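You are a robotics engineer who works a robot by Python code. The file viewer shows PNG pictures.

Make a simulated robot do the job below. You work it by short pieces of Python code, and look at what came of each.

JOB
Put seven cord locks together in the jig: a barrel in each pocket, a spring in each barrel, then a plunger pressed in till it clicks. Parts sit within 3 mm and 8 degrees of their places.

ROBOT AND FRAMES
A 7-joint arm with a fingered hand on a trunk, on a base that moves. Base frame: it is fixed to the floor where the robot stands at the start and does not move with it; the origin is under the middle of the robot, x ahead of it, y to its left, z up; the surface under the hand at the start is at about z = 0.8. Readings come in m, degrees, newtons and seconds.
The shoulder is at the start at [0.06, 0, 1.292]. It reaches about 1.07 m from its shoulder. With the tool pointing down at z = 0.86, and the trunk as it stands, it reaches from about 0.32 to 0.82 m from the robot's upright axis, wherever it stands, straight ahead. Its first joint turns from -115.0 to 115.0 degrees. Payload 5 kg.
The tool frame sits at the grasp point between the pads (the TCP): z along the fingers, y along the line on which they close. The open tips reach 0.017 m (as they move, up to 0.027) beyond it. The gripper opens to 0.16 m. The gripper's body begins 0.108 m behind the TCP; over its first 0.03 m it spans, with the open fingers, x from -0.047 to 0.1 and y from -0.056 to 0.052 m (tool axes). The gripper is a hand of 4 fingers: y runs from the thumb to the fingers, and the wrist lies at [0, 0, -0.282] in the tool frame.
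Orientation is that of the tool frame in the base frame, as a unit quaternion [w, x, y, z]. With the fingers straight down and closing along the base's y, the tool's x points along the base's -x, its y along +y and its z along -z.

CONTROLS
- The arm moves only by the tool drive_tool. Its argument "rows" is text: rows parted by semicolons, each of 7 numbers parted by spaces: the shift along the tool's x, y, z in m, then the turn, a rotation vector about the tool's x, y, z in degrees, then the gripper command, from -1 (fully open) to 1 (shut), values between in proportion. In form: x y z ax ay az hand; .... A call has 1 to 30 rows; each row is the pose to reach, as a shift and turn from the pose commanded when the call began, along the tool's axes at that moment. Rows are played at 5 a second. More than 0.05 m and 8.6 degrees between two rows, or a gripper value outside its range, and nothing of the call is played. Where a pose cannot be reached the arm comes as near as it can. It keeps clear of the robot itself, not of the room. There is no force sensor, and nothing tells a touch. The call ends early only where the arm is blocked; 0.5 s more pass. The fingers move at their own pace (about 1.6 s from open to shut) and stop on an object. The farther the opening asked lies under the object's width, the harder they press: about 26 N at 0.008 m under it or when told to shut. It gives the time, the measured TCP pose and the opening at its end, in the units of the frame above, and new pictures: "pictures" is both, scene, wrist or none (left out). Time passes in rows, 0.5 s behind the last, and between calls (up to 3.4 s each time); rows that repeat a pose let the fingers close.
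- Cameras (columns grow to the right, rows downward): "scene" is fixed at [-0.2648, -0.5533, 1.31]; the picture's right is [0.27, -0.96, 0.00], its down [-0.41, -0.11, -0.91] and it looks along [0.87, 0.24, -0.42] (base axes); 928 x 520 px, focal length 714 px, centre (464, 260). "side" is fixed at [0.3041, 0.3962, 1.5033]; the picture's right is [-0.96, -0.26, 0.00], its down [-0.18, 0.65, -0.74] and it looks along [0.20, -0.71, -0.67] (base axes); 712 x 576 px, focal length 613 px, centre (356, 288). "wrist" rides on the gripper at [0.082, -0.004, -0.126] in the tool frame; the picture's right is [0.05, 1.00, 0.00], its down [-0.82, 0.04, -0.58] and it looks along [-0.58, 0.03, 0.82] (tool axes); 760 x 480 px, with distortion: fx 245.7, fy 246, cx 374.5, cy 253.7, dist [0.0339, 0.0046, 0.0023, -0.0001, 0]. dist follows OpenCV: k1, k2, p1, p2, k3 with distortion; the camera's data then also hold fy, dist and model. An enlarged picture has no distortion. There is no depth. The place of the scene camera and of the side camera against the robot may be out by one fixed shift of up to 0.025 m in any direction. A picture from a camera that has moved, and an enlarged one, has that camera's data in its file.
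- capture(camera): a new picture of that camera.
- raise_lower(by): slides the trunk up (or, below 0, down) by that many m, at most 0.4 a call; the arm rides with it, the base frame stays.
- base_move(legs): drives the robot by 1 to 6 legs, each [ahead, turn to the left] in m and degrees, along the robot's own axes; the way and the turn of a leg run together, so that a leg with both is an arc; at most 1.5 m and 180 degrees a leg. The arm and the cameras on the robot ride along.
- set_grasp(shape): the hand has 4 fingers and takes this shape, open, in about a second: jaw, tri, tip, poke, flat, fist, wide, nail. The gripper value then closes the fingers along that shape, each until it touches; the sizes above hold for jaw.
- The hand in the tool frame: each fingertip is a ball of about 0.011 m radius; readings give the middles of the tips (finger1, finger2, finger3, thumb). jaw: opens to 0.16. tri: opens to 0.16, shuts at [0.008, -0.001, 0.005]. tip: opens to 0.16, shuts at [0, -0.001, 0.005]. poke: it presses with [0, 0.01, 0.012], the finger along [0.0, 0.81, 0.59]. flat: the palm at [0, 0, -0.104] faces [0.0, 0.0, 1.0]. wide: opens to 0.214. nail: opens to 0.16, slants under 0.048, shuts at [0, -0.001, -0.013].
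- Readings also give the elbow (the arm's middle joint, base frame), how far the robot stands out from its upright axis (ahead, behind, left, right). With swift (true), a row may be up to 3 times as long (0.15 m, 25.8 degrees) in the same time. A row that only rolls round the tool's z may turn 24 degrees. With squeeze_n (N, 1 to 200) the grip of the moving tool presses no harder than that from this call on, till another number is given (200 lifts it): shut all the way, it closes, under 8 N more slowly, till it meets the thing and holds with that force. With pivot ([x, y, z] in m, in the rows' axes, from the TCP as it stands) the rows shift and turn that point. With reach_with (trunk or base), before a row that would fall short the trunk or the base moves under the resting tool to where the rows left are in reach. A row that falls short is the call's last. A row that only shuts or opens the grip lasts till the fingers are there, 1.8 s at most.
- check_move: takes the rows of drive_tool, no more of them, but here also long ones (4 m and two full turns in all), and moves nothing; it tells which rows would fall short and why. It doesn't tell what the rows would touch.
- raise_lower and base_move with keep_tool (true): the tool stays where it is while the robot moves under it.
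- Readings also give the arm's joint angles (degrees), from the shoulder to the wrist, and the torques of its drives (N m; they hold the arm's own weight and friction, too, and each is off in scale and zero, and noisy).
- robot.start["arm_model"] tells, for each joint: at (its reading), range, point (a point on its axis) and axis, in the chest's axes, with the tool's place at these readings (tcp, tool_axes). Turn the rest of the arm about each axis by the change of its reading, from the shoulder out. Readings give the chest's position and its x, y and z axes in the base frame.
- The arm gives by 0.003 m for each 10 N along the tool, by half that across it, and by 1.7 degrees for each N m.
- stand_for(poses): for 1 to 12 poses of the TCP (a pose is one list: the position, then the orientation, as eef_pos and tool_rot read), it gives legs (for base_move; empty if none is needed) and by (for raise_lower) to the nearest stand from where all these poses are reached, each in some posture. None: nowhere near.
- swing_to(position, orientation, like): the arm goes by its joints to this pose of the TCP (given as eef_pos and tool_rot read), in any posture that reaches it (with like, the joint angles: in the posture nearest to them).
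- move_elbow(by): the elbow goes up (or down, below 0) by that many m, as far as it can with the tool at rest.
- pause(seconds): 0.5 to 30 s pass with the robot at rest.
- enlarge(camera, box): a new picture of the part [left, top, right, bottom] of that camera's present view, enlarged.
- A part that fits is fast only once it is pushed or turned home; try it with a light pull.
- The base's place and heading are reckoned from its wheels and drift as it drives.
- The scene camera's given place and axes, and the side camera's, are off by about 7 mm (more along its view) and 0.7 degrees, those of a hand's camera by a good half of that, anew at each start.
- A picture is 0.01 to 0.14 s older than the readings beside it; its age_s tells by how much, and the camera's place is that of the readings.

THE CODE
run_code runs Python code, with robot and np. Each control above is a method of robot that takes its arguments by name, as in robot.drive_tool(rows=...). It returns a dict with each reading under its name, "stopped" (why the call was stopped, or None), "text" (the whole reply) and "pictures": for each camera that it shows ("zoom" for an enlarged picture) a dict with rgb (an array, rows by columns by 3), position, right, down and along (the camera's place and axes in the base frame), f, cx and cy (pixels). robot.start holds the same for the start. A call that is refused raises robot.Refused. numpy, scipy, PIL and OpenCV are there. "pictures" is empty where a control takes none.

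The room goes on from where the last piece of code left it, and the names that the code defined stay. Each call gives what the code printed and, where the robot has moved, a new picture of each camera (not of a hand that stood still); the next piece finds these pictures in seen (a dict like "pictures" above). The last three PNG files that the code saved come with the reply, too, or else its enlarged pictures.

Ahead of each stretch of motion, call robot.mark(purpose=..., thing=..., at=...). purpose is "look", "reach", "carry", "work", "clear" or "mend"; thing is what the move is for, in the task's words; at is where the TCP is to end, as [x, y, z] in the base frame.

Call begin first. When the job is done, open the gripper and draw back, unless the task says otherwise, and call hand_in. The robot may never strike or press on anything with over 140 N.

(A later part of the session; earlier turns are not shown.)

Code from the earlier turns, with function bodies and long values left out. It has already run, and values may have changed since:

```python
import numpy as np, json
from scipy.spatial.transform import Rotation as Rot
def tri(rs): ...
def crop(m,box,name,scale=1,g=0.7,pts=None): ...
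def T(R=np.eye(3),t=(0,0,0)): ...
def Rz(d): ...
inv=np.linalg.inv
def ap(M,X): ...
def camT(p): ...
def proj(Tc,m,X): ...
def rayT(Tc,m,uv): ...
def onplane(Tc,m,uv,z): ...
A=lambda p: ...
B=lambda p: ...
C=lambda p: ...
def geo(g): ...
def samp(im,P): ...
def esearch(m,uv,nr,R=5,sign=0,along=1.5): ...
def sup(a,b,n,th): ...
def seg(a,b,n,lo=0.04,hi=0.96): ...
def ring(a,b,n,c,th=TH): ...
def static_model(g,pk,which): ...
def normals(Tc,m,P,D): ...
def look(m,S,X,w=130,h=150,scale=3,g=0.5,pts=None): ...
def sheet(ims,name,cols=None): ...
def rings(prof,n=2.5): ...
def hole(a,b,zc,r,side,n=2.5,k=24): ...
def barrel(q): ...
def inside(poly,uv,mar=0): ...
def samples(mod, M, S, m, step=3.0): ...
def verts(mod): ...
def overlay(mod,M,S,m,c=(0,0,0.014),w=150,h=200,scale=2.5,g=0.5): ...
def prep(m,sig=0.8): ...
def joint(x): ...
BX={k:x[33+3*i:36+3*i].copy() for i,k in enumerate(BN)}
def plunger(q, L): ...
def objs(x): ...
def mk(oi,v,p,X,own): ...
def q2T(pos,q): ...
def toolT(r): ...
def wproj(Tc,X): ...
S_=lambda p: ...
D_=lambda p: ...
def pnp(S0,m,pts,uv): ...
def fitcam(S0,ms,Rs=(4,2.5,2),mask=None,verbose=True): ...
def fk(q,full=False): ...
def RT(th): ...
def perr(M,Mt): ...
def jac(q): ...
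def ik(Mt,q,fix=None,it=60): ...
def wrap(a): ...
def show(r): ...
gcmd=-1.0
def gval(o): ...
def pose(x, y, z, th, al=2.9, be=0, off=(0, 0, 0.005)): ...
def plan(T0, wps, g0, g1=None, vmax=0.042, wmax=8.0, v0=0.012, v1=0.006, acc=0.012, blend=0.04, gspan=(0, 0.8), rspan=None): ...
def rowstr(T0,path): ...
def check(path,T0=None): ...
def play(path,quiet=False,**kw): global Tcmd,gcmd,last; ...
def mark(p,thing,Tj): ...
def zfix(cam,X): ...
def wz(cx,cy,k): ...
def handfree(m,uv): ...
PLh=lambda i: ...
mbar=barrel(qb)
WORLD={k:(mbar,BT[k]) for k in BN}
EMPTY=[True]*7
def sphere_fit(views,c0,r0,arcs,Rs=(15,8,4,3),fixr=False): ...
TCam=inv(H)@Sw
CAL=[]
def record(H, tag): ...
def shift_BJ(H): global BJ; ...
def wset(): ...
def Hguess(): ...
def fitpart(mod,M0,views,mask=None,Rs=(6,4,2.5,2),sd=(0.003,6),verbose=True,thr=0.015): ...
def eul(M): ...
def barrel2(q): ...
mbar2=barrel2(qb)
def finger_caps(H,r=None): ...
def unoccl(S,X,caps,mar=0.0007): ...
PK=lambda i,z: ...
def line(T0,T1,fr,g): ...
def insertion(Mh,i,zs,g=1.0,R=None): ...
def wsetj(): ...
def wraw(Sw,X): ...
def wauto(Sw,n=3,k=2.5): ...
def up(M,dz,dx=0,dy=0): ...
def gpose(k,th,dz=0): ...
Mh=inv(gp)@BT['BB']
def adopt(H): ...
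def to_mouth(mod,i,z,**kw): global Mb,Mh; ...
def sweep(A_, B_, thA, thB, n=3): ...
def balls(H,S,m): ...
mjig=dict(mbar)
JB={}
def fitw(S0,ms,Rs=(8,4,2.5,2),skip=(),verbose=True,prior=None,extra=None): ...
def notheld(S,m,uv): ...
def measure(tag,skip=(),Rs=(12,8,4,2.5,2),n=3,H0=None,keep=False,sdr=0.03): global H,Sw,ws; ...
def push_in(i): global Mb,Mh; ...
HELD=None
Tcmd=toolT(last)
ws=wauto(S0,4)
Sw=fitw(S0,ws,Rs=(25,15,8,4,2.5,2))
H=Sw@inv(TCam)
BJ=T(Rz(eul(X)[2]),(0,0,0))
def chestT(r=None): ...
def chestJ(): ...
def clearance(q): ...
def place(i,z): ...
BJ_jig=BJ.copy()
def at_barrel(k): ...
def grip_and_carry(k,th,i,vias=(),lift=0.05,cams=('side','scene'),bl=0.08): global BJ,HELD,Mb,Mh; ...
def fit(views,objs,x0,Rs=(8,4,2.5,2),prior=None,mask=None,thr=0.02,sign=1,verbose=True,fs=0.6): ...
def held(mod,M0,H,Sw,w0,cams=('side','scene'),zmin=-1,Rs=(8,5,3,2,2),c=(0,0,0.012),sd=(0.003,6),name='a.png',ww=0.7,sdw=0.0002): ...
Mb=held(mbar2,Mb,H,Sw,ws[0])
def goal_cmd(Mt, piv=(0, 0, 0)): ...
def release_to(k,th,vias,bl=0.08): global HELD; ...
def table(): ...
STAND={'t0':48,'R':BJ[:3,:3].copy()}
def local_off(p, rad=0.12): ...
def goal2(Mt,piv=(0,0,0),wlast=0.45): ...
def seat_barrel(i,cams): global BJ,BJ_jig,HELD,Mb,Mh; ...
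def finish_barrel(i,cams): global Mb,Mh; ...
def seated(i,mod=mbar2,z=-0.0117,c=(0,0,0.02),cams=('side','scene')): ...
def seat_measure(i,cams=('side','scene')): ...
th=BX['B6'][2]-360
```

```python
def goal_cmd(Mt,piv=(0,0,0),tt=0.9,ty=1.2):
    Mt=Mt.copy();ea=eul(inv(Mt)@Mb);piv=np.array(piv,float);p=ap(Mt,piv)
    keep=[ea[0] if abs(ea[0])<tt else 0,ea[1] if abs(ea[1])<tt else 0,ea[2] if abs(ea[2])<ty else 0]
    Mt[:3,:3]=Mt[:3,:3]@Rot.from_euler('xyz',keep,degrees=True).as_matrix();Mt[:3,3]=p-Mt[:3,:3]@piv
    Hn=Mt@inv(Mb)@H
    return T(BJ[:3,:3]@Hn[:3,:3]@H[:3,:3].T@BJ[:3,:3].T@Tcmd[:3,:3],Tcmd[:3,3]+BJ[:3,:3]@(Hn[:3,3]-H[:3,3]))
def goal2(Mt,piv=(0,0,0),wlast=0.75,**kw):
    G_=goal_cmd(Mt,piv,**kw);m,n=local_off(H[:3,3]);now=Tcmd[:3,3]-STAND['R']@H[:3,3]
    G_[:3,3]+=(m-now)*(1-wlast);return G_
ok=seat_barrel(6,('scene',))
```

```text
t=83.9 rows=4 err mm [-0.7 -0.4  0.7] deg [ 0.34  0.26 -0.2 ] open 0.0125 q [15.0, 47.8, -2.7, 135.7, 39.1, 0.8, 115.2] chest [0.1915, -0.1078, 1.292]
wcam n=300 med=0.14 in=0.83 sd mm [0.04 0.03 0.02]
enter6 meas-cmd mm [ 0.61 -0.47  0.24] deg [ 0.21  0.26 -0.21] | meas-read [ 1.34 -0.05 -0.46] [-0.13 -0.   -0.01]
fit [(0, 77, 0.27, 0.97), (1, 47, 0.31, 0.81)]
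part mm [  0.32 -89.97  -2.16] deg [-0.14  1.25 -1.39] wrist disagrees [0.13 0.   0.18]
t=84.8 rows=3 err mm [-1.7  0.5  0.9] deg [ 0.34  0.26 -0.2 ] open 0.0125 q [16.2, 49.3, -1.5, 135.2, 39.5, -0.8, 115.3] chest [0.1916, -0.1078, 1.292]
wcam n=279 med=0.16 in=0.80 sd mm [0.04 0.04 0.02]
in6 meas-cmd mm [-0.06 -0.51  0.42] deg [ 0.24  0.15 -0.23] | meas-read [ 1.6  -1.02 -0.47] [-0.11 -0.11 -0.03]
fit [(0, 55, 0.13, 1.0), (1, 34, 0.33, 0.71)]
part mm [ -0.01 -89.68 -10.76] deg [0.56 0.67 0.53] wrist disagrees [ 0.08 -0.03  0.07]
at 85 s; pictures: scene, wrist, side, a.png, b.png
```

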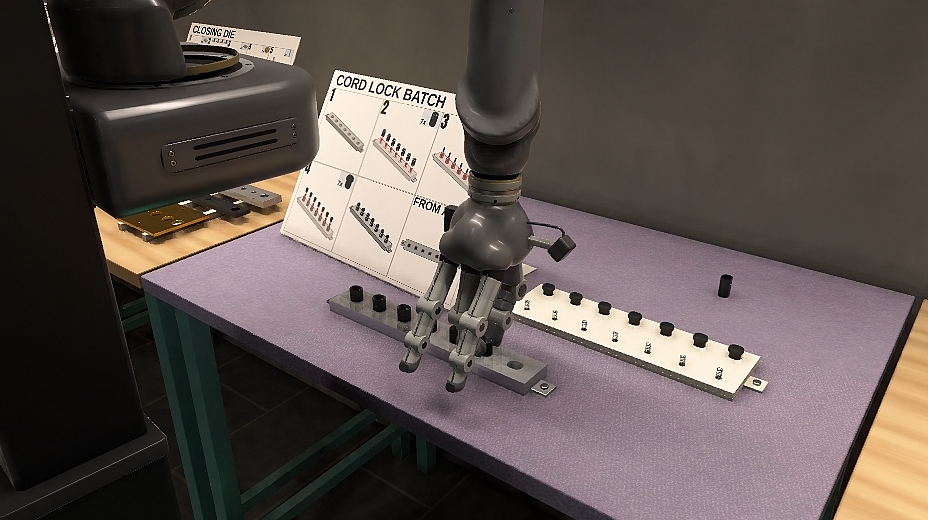

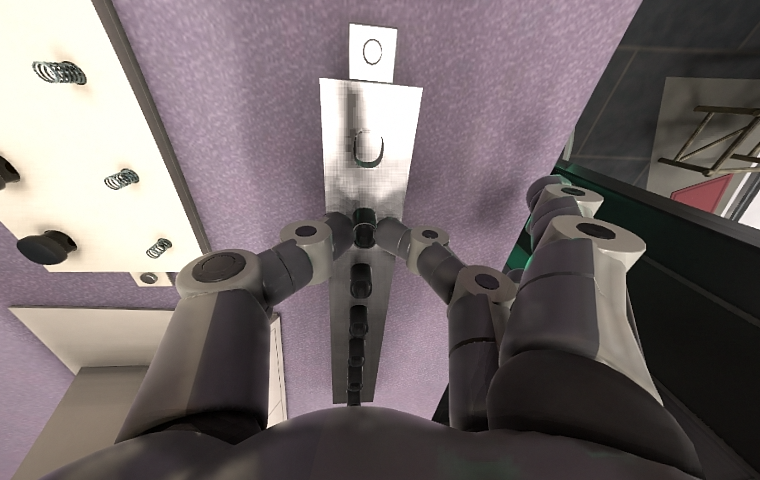

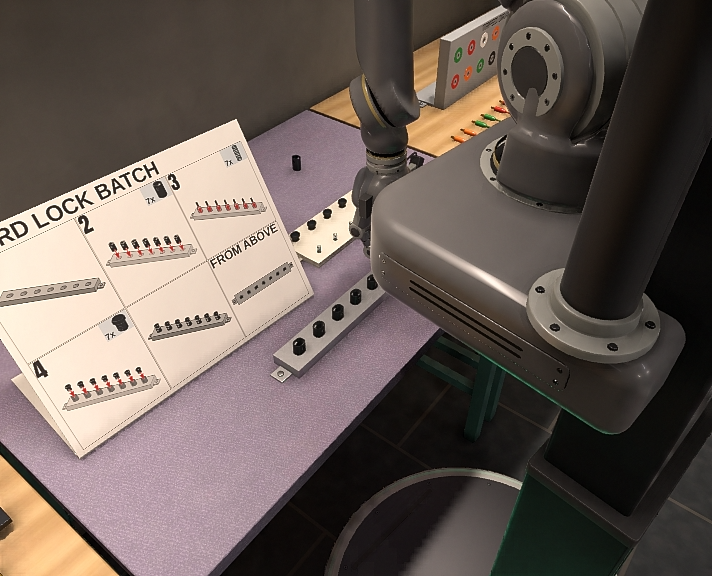

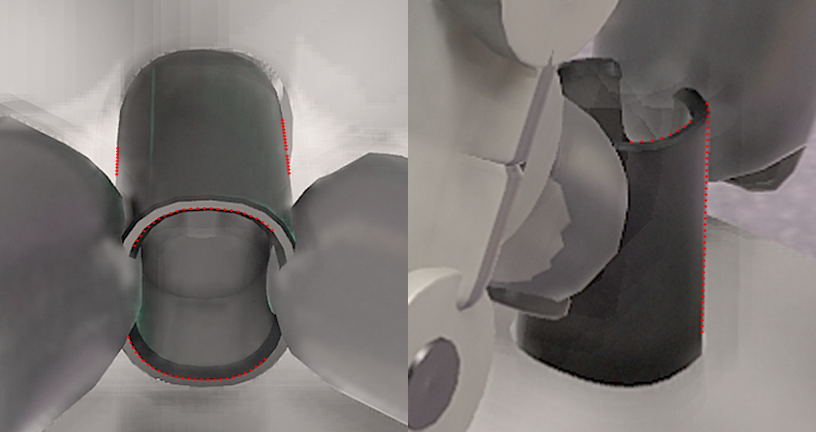

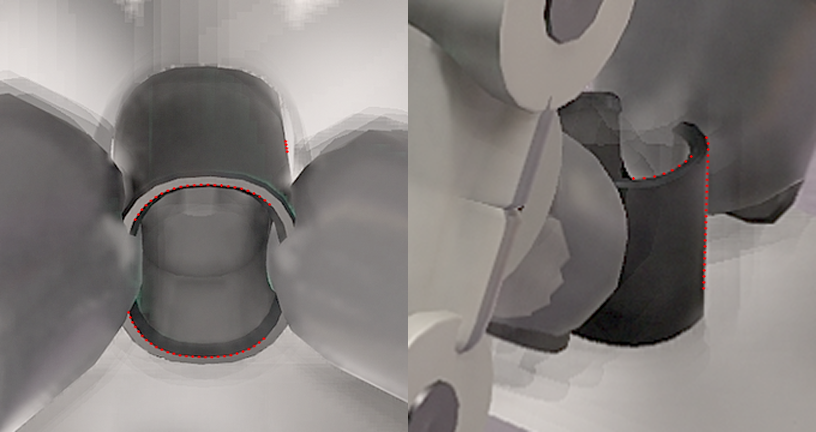

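```python
th=BX['B7'][2]
release_to('B7',th,[])
ims=seat_measure(6,('scene',))
```

```text
17 every row is in reach

t=90.1 rows=17 err mm [-0.8  1.1 -1.8] deg [0.18 0.14 0.14] open 0.0325 q [16.0, 76.4, -3.9, 55.7, -13.0, 54.9, 51.3] chest [0.1914, -0.1072, 1.2927]
wcam n=222 med=0.11 in=0.93 sd mm [0.08 0.04 0.08]
gB7 meas-cmd mm [ 0.45 -0.3  -2.47] deg [ 0.19  0.12 -0.05] | meas-read [ 1.29 -1.44 -0.64] [ 0.01 -0.02 -0.18]
barrel in hand [-0.45 -1.67  2.03]
pocket 6 [ -0.44   0.17 -11.67] [-0.1 -0.2  0.7] inliers [0.89]
at 90 s; pictures: scene, wrist, side, a.png
```

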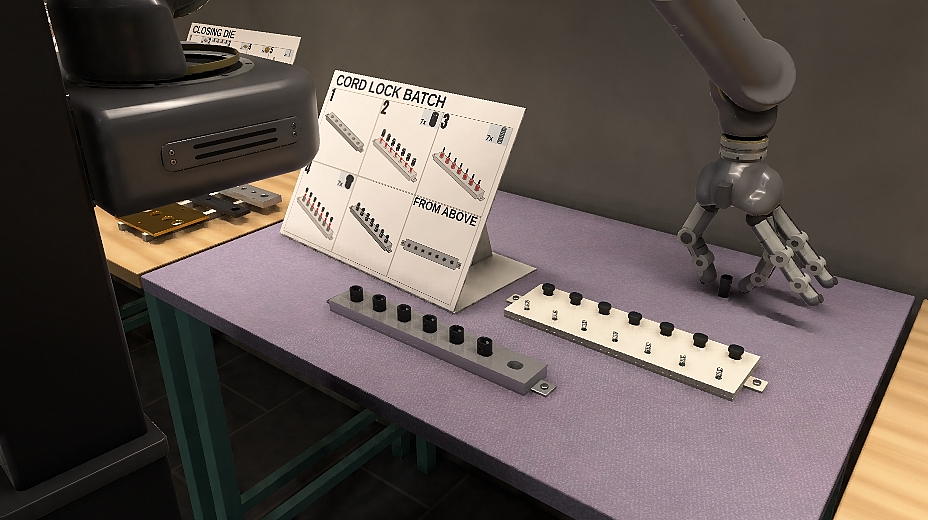

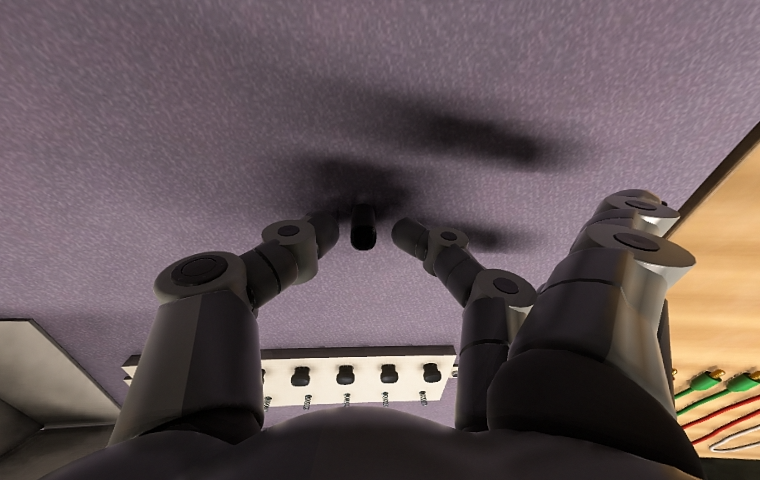

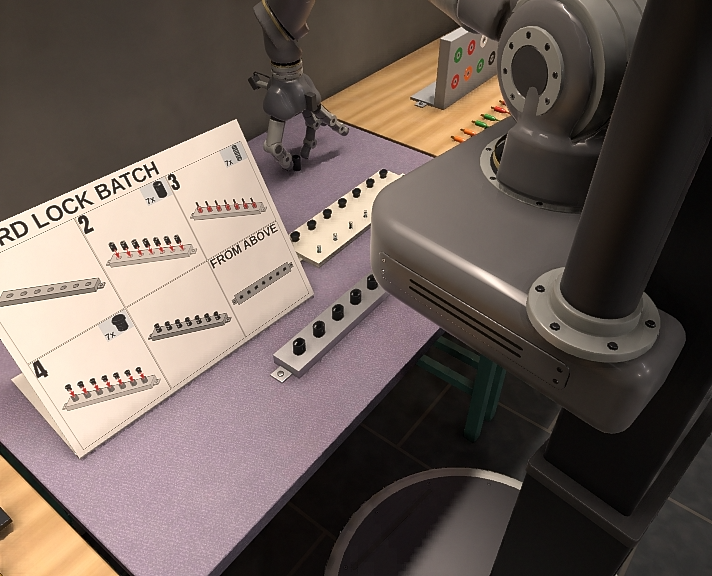

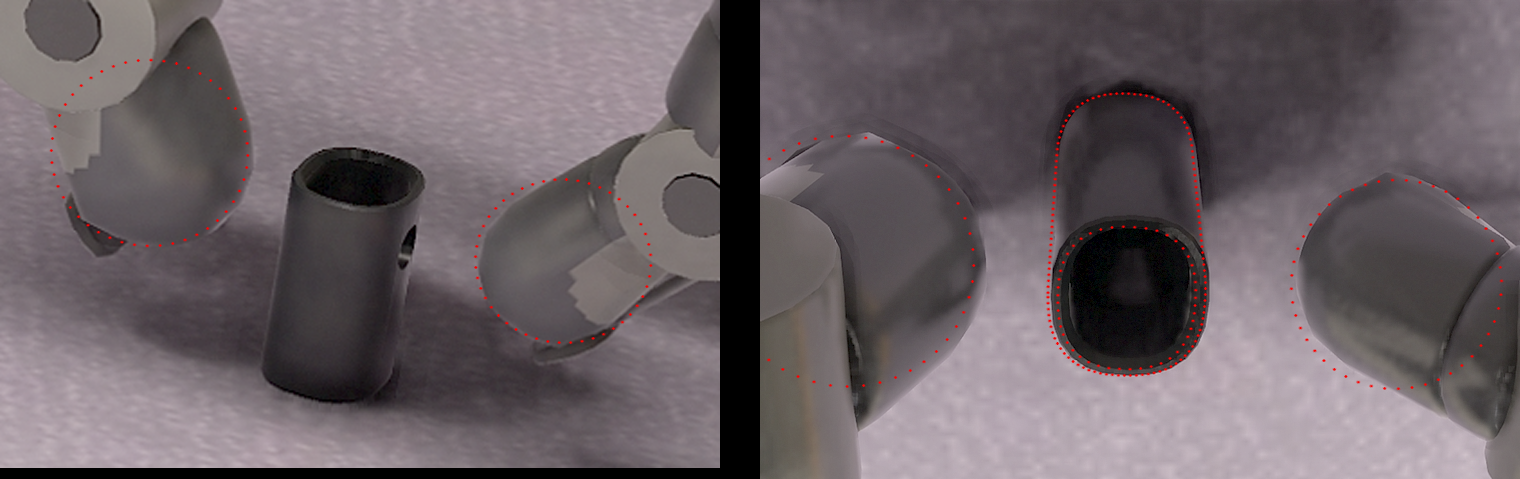

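```python
grip_and_carry('B7',th,7,vias=[],cams=('scene',))
```

```text
0.0128 [[0.0297, 0.1051, 0.0003], [0.0003, 0.0145, 0.0062], [-0.0299, 0.1088, -0.0013], [-0.0003, -0.0191, 0.0035]]
18 every row is in reach
fingerti
t=96.4 rows=18 err mm [-1.   0.6 -1.2] deg [-0.01  0.19  0.38] open 0.0127 q [17.8, 47.6, -6.6, 132.9, 37.4, 5.0, 110.6] chest [0.1913, -0.107, 1.2926]
[[0.0299, 0.0948, 0.0046], [0.0003, 0.0145, 0.0062], [-0.0295, 0.1062, -0.0002], [-0.0003, -0.0191, 0.0035]]
wcam n=364 med=0.14 in=0.88 sd mm [0.03 0.04 0.03]
hovp7 meas-cmd mm [ 0.78 -0.59 -1.37] deg [-0.12  0.24  0.2 ] | meas-read [ 1.81 -1.17 -0.22] [-0.11  0.05 -0.18]
fit [(0, 146, 0.21, 0.98), (1, 77, 0.17, 0.9)]
part mm [   0.53 -135.82    0.53] deg [-0.1   0.54 -2.24] wrist disagrees [0.15 0.02 0.21]
at 96 s; pictures: scene, wrist, side, a.png
```

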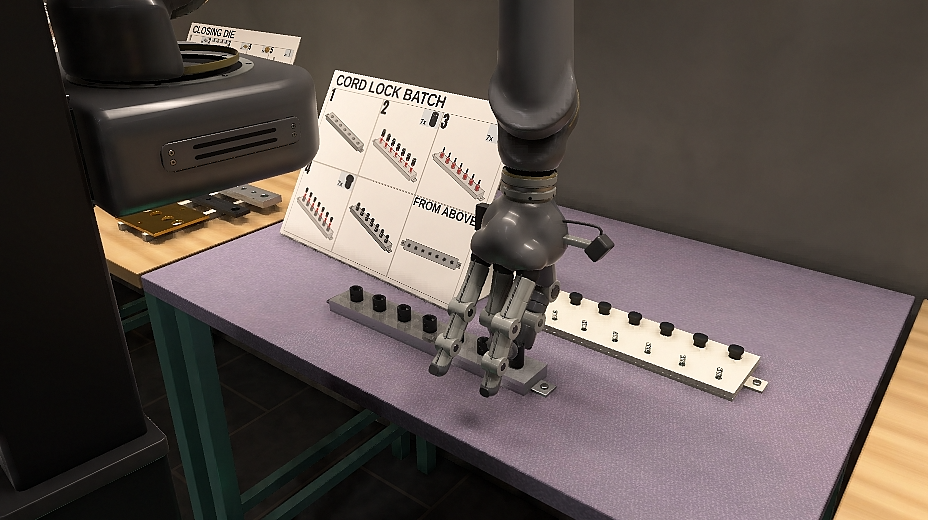

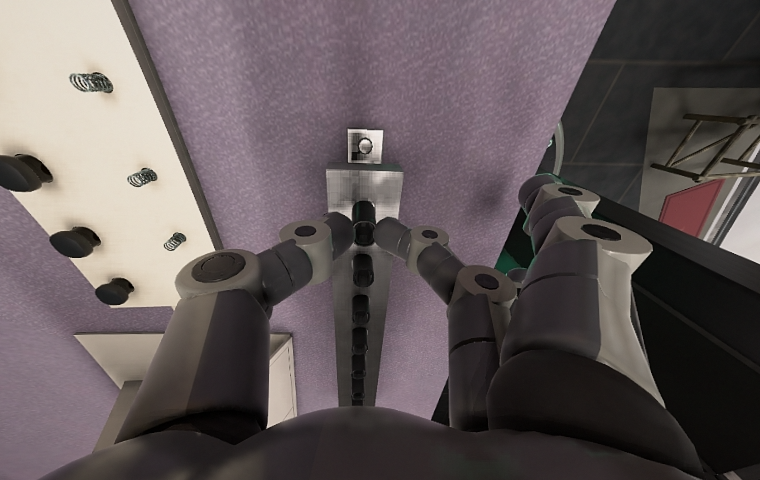

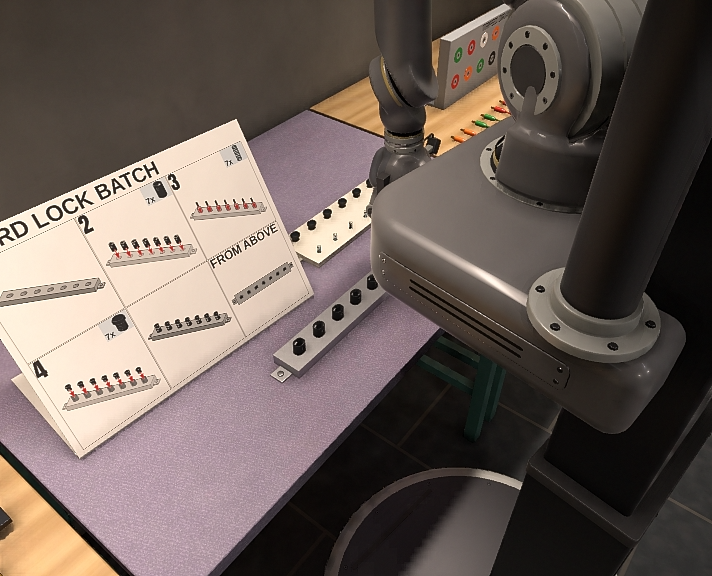

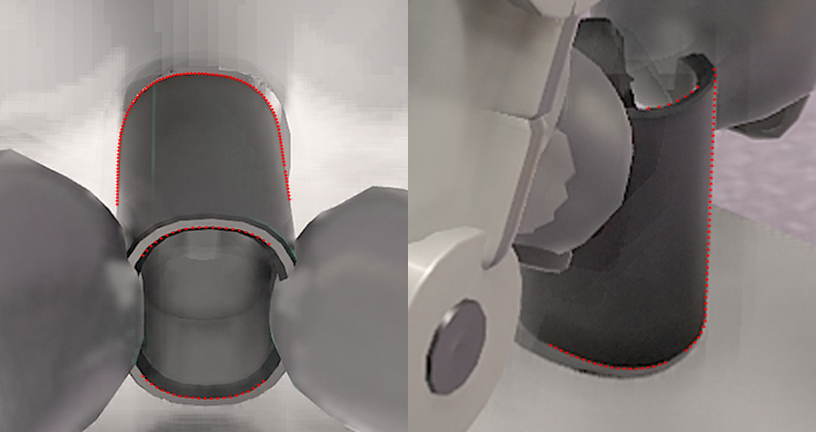

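```python
i=7;cams=('scene',)
Mh=inv(H)@Mb;HELD=(mbar,Mh);BJ=T(STAND['R'],local_off(H[:3,3])[0]);BJ_jig=BJ.copy()
play([(goal2(PK(i,z)),gcmd) for z in (0.0008,0.0,-0.0015,-0.003)]);EMPTY[i-1]=False
measure('enter%d'%i,n=2,Rs=(8,4,2.5,2));Mb=held(mbar2,H@Mh,H,Sw,ws[0],zmin=0.0005,c=(0,0,0.016),Rs=(4,3,2,2),cams=cams)
if Mb[2,3]<-0.001: finish_barrel(i,cams)
```

```text
t=97.6 rows=4 err mm [-2.  -0.9 -0.1] deg [ 0.05  0.19 -0.05] open 0.0127 q [18.3, 48.1, -5.9, 132.9, 36.8, 4.1, 109.6] chest [0.1913, -0.1069, 1.2926]
wcam n=301 med=0.15 in=0.87 sd mm [0.03 0.05 0.03]
enter7 meas-cmd mm [ 0.03 -0.28 -0.38] deg [-0.12  0.25 -0.05] | meas-read [ 1.99  0.61 -0.3 ] [-0.17  0.06  0.  ]
fit [(0, 65, 0.22, 0.98), (1, 46, 0.24, 0.85)]
part mm [  -0.4  -135.02   -2.9 ] deg [-0.23  0.48 -0.52] wrist disagrees [0.11 0.01 0.15]
t=98.6 rows=3 err mm [-1.1  0.5 -0.5] deg [-0.1   0.16  0.02] open 0.0127 q [19.3, 49.5, -5.0, 132.3, 37.1, 2.9, 109.5] chest [0.1912, -0.107, 1.2926]
wcam n=289 med=0.13 in=0.87 sd mm [0.03 0.05 0.03]
in7 meas-cmd mm [-0.28 -1.08  0.48] deg [-0.13  0.25 -0.04] | meas-read [ 0.85 -1.61  0.96] [-0.02  0.09 -0.07]
fit [(0, 49, 0.16, 1.0), (1, 33, 0.38, 0.76)]
part mm [  -0.49 -135.42  -10.91] deg [0.68 0.19 1.41] wrist disagrees [0.06 0.07 0.13]
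at 99 s; pictures: scene, wrist, side, a.png, b.png
```

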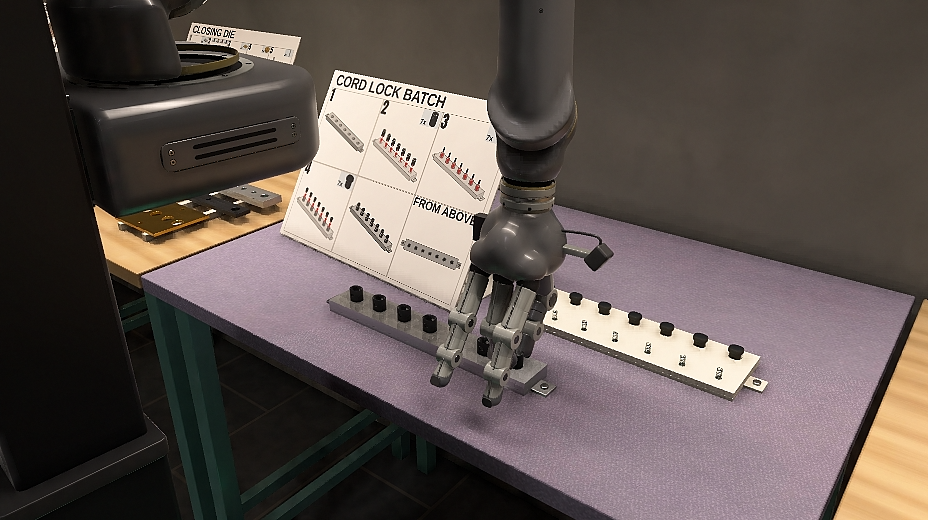

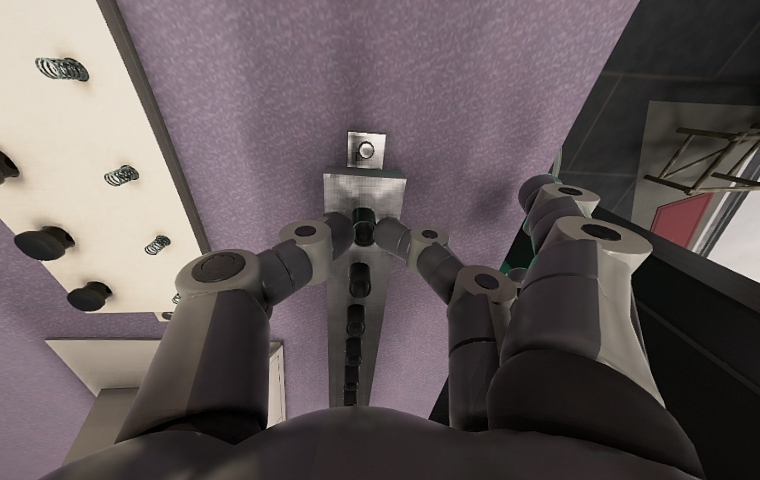

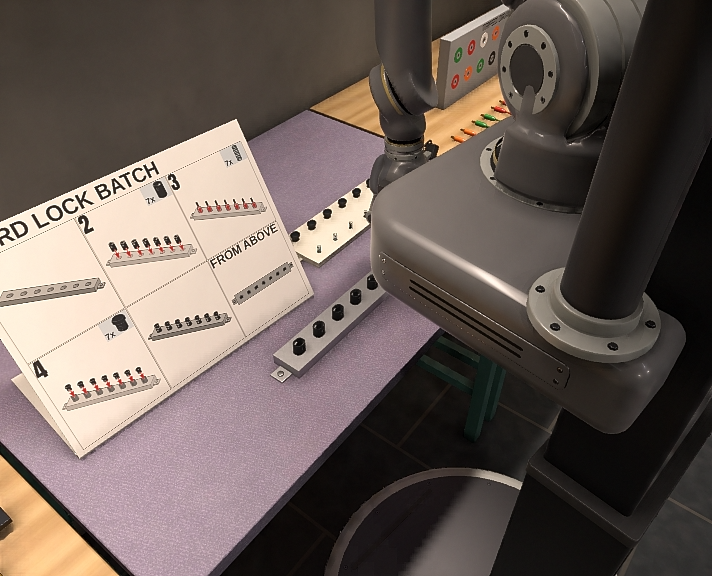

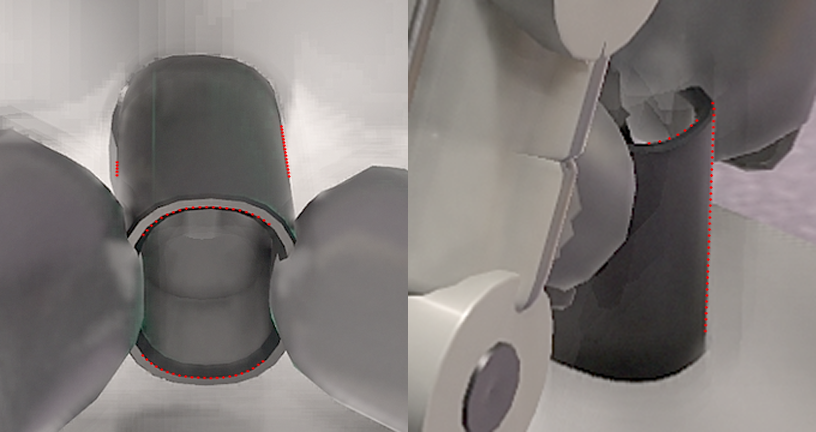

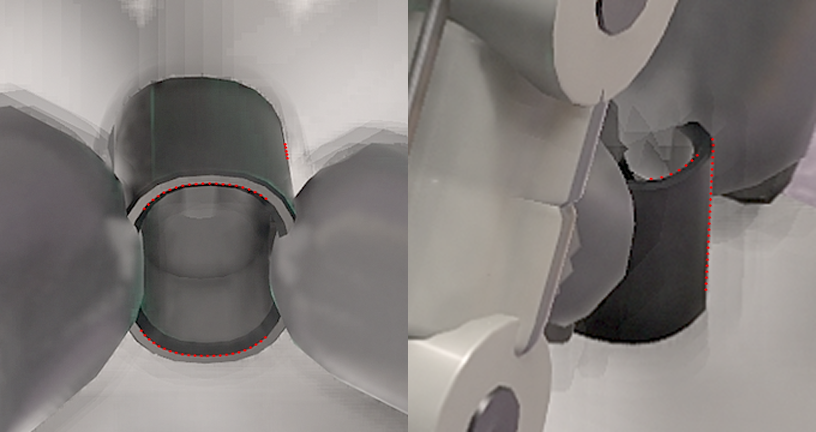

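```python
HELD=None;Hc=Hguess()
SP=lambda k:np.array([0.132,-0.065-0.045*(k-1)])
THS=50;ALS=2.2;OFFS=(0,-0.0012,0.0042)
def spose(x,y,z): return pose(x,y,z,THS,al=ALS,off=OFFS)
wp=[up(Hc,0.04),spose(*SP(7),0.05)]
path=plan(Tcmd,[BJ@w for w in wp],gval(0.032),gval(0.027),v0=0.008,v1=0.008,acc=0.01,blend=0.02);ck=check(path);print(len(path),ck[:22]);assert ck.startswith('every')
mark('clear','barrel',wp[0]);play([(Tcmd,gval(0.032))],quiet=True)
mark('reach','spring',spose(*SP(7),0.0085));play(path)
r=robot.base_move(legs=[[-0.11,0]],keep_tool=True);last=r;print(r['text'])
```

```text
10 every row is in reach

t=102.6 rows=10 err mm [-1.8 -0.3 -1.6] deg [ 0.1   0.34 -0.03] open 0.0276 q [28.8, 55.5, -8.2, 96.6, 0.6, 33.5, 72.9] chest [0.1913, -0.107, 1.2926]
clock: 105.8
eef_pos: [0.4745, -0.6441, 0.8721]
tool_rot: [0.016, 0.855, -0.518, -0.013]
opening: 0.0276
shape: tip
fingertips: [[0.0299, 0.1238, -0.015], [-0.0004, 0.0239, 0.0065], [-0.0307, 0.1231, -0.0132], [0.0007, -0.0258, 0.004]]
joint angles: [24.1, 64.7, -8.8, 74.6, -4.3, 48.7, 76.0]
joint torques: [0.53, -28.97, -1.64, -9.53, -0.4, 0.08, -0.11]
elbow: [0.3617, -0.3786, 1.4217]
trunk travel left (down, up): [-0.901, 0.089]
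robot x, y, heading: [0.0942, -0.0512, -29.4]
stands out: [0.723, 0.302, 0.345, 0.47]
chest position: [0.0952, -0.0523, 1.2917]
chest axes: [[0.8723, -0.489, -0.0002], [0.489, 0.8723, 0.0], [0.0001, -0.0001, 1.0]]
at 106 s; pictures: scene, wrist, side
```

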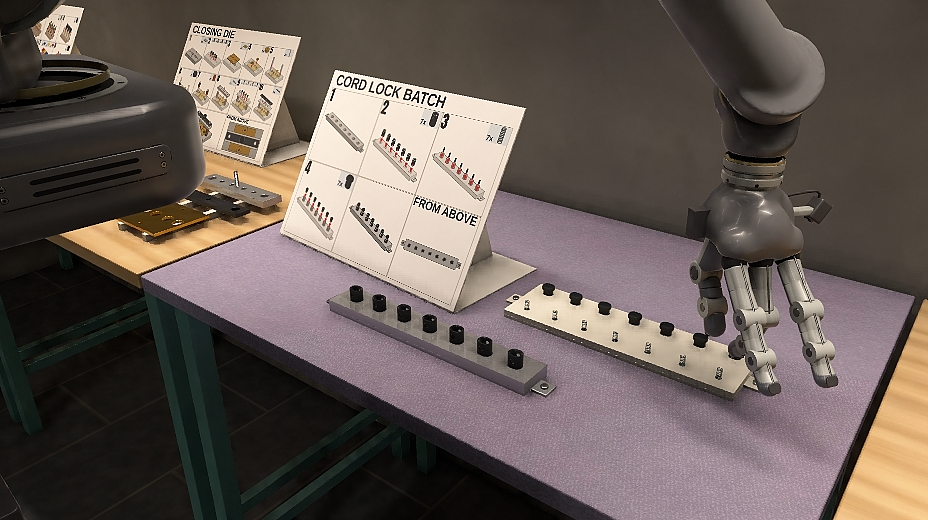

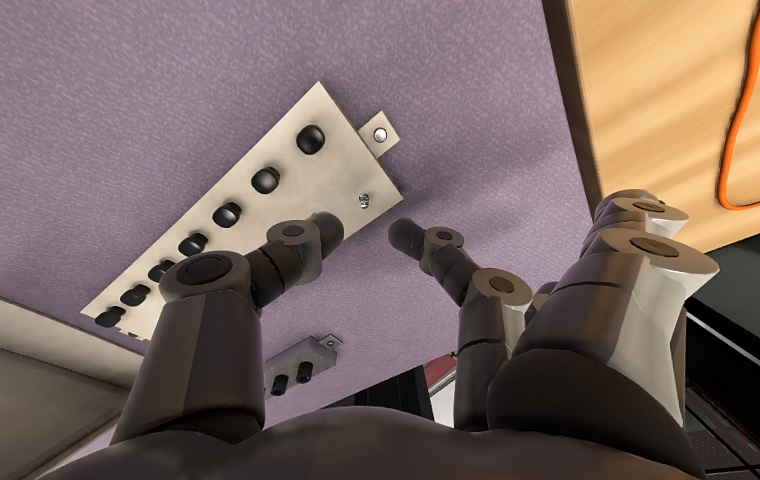

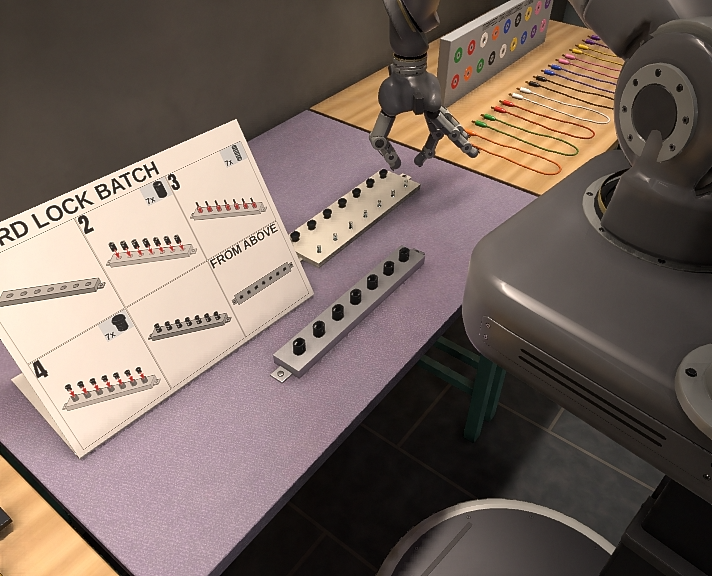

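```python
print(perr(Tcmd,toolT(last)))
ims=[]
for i in range(1,8): ims+=seat_measure(i)
sheet(ims[0::2]+ims[1::2],'a.png',7)
S0=inv(BJ)@toolT(last)@TCam;ws=wauto(S0,4);Sw=fitw(S0,ws,Rs=(20,12,8,4,2.5,2));H=Sw@inv(TCam)
X=camT(ws[0])@inv(Sw);print(eul(X),X[:3,3]);print('H',H[:3,3],eul(H),'cmd',Hguess()[:3,3],eul(Hguess()))
BJ=T(Rz(eul(X)[2]),(0,0,0));shift_BJ(H);STAND={'t0':105,'R':BJ[:3,:3].copy()};record(H,'afterbase2')
bx=ap(H,np.array([-0.06,-0.02,-0.16]))
vs=[zfix('scene',bx),zfix('side',bx)]
grid=lambda x0,x1,y0,y1,z0,z1:np.vstack([np.linspace(a,b_,12) for a,b_ in [((x,y,z0),(x,y,z1)) for x in(x0,x1) for y in(y0,y1)]+[((x,y0,z),(x,y1,z)) for x in(x0,x1) for z in(z0,z1)]+[((x0,y,z),(x1,y,z)) for y in(y0,y1) for z in(z0,z1)]])
Pp=ap(H,grid(-0.07,-0.05,-0.04,0.0,-0.18,-0.14))
sheet([crop(m,(0,0,m['rgb'].shape[1],m['rgb'].shape[0]),None,1,0.6,proj(S,m,Pp)) for S,m in vs],'b.png')
```

```text
[-0.0025  0.0025 -0.0013  0.0039  0.0048 -0.0005]
pocket 1 [  0.01  -0.53 -11.69] [ 0.   0.1 -0.4] inliers [0.91, 0.8]
pocket 2 [  0.16   0.22 -11.68] [0.2 0.  0.1] inliers [0.84, 0.84]
pocket 3 [  0.35  -0.4  -11.68] [0.2 0.1 0.2] inliers [0.79, 0.82]
pocket 4 [  0.28  -0.39 -11.69] [0.1 0.1 0.1] inliers [0.75, 0.9]
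pocket 5 [  0.45  -0.04 -11.68] [ 0.1 -0.   0.5] inliers [0.63, 0.88]
pocket 6 [ -0.44   0.27 -11.69] [ 0.  -0.1  0.9] inliers [0.61, 0.88]
pocket 7 [ -0.29  -0.44 -11.69] [-0.  -0.2  2.5] inliers [0.69, 0.94]
wcam n=427 med=0.09 in=0.92 sd mm [0.03 0.05 0.03]
[  0.1544  -0.0911 -22.4576] [ 0.4897 -0.2853  0.8184]
H [ 0.1321 -0.3356  0.054 ] [177.5341   0.2423 -39.9303] cmd [ 0.1313 -0.3358  0.0542] [177.8   0.  -40. ]
afterbase2 meas-cmd mm [-0.  0.  0.] deg [-0.05  0.36  0.01] | meas-read [ 3.3  -1.35  1.28] [-0.15  0.02  0.04]
at 106 s; pictures: a.png, b.png
```

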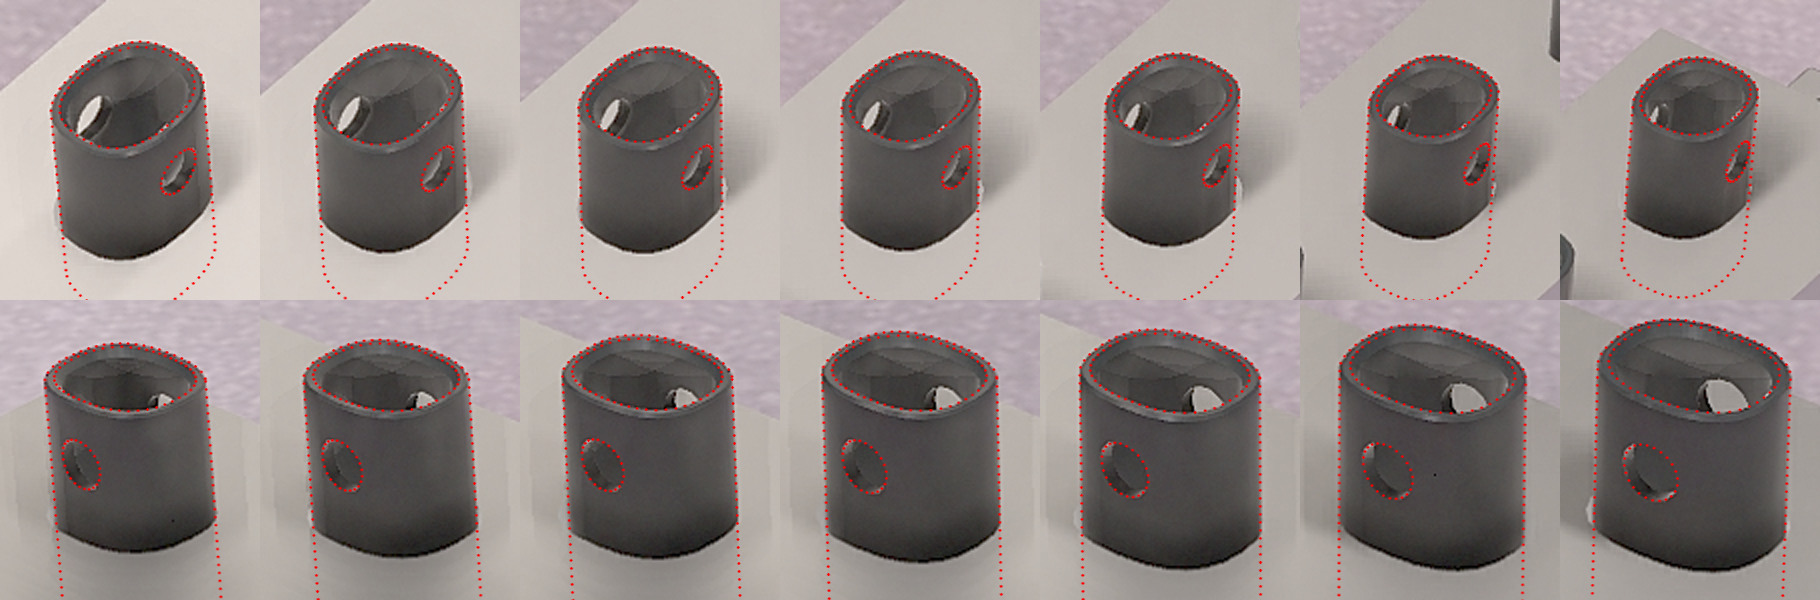

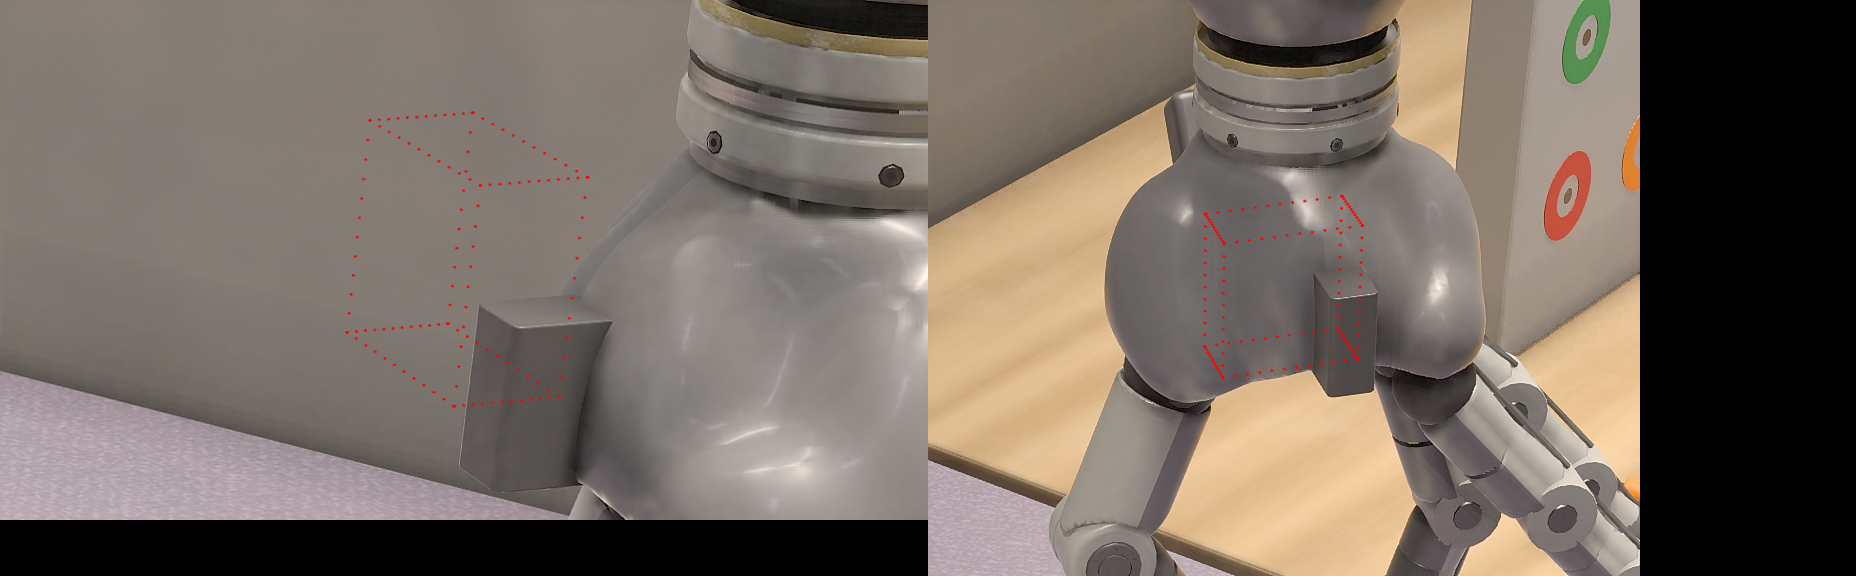

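```python
X_,e_=tri([rayT(*vs[0],(512,328)),rayT(*vs[1],(448,294))]);print('box corner in hand',ap(inv(H),X_),e_)
X_,e_=tri([rayT(*vs[0],(497,490)),rayT(*vs[1],(445,392))]);print('box corner in hand',ap(inv(H),X_),e_)
ZS=0.0083;LS=0.0193
mspr=dict(hulls=[rings([(0.0034,0.0034,0),(0.0034,0.0034,LS)],2)],loops=[])
def at_spring(k,name='a.png'):
    e=measure('gS%d'%k,n=2);print('spring top in hand',(ap(inv(H),[*SP(k),0.0063])*1000).round(2),'hand z',round(H[2,3]*1000,2),last['fingertips'])
    S,m=zfix('side',H[:3,3]);M=T(np.eye(3),(*SP(k),-0.013))
    sheet([look(m,S,H[:3,3]+(0,0,-0.008),240,160,3,0.6,pts=balls(H,S,m)),crop(ws[0],(0,0,760,480),None,1,0.6,np.vstack([balls(H,Sw,ws[0]),samples(mspr,M,Sw,ws[0],6)[3]]))],name,2)
gp=spose(*SP(7),ZS+0.001)
r=play(plan(Tcmd,[BJ@gp],gcmd,v0=0.007,v1=0.003,acc=0.007));at_spring(7)
```

```text
box corner in hand [-0.0646  0.0065 -0.1562] [np.float64(0.00012097090779816616), np.float64(0.00012097090779824471)]
box corner in hand [-0.064   0.0069 -0.1262] [np.float64(0.00025825114717909224), np.float64(0.0002582511471790139)]
t=107.1 rows=4 err mm [-2.9  1.   1.7] deg [0.1  0.34 0.03] open 0.0276 q [24.3, 69.2, -8.6, 72.1, -3.1, 46.4, 76.6] chest [0.0951, -0.0523, 1.2917]
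wcam n=339 med=0.15 in=0.90 sd mm [0.02 0.03 0.03]
gS7 meas-cmd mm [ 0.09 -0.24  1.19] deg [-0.02  0.29  0.08] | meas-read [ 3.02 -1.23 -0.47] [-0.12 -0.04  0.05]
spring top in hand [-0.19 -1.52  8.37] hand z 14.73 [[0.0299, 0.1238, -0.015], [-0.0004, 0.0239, 0.0065], [-0.0307, 0.1231, -0.0132], [0.0007, -0.0258, 0.004]]
at 107 s; pictures: scene, wrist, side, a.png
```

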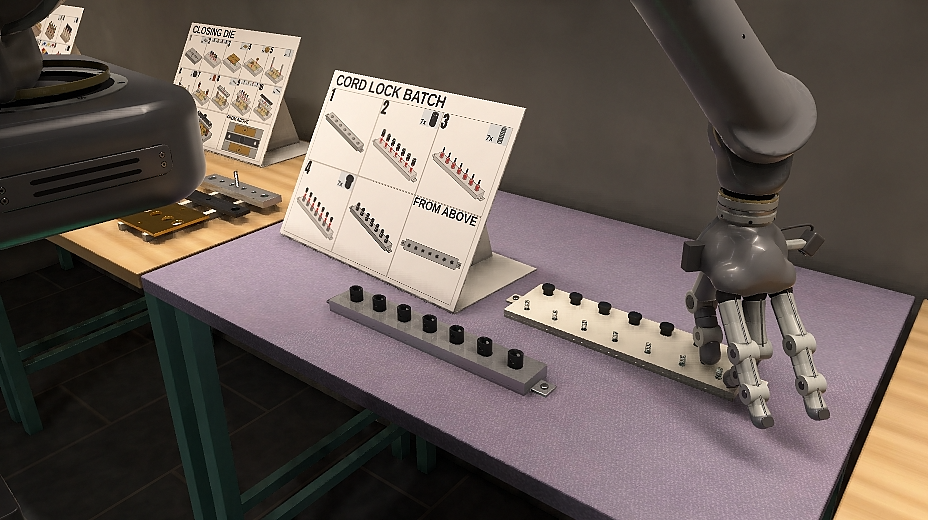

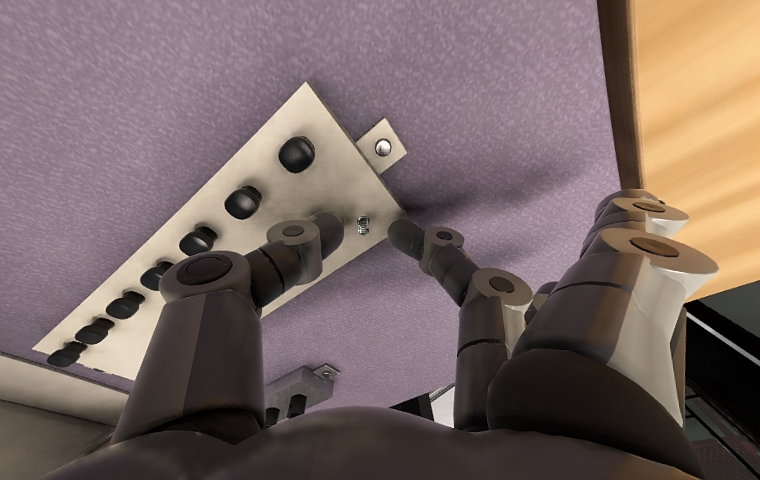

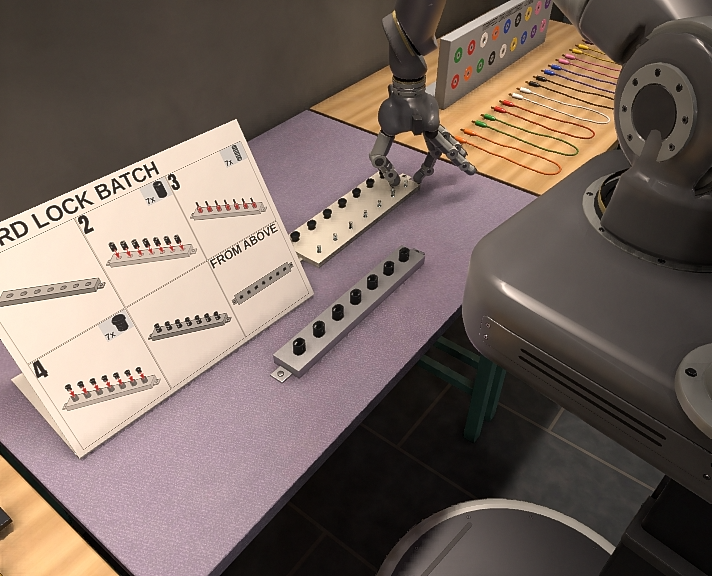

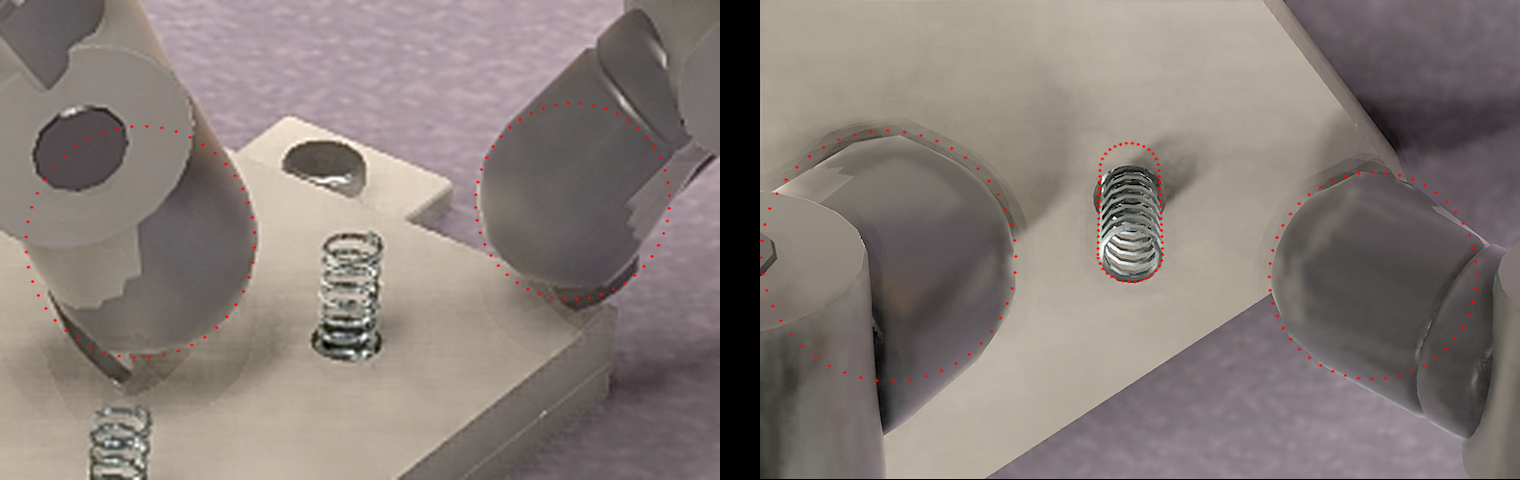

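```python
shift_BJ(H);gp=spose(*SP(7),ZS-0.0002)
r=play([(BJ@gp,gcmd),(BJ@gp,1.0),(BJ@gp,1.0)],squeeze_n=5)
HELD=(mspr,inv(gp)@T(np.eye(3),(*SP(7),-0.013)))
at_spring(7);CAL[-1]['tag']='ingrip'
```

```text
t=109.4 rows=3 err mm [-1.3  1.9  0.4] deg [0.18 0.1  0.19] open 0.002 q [24.4, 69.4, -8.4, 72.0, -2.9, 46.2, 76.5] chest [0.0951, -0.052, 1.2917]
wcam n=344 med=0.12 in=0.92 sd mm [0.02 0.03 0.02]
gS7 meas-cmd mm [0.98 0.84 0.8 ] deg [0.12 0.15 0.09] | meas-read [ 2.26 -1.09  0.36] [-0.07  0.05 -0.1 ]
spring top in hand [-0.19 -0.03  6.85] hand z 13.14 [[0.0305, 0.1066, -0.0024], [-0.0008, 0.0084, 0.0067], [-0.0298, 0.111, -0.0039], [0.0003, -0.017, 0.0038]]
at 109 s; pictures: scene, wrist, side, a.png
```

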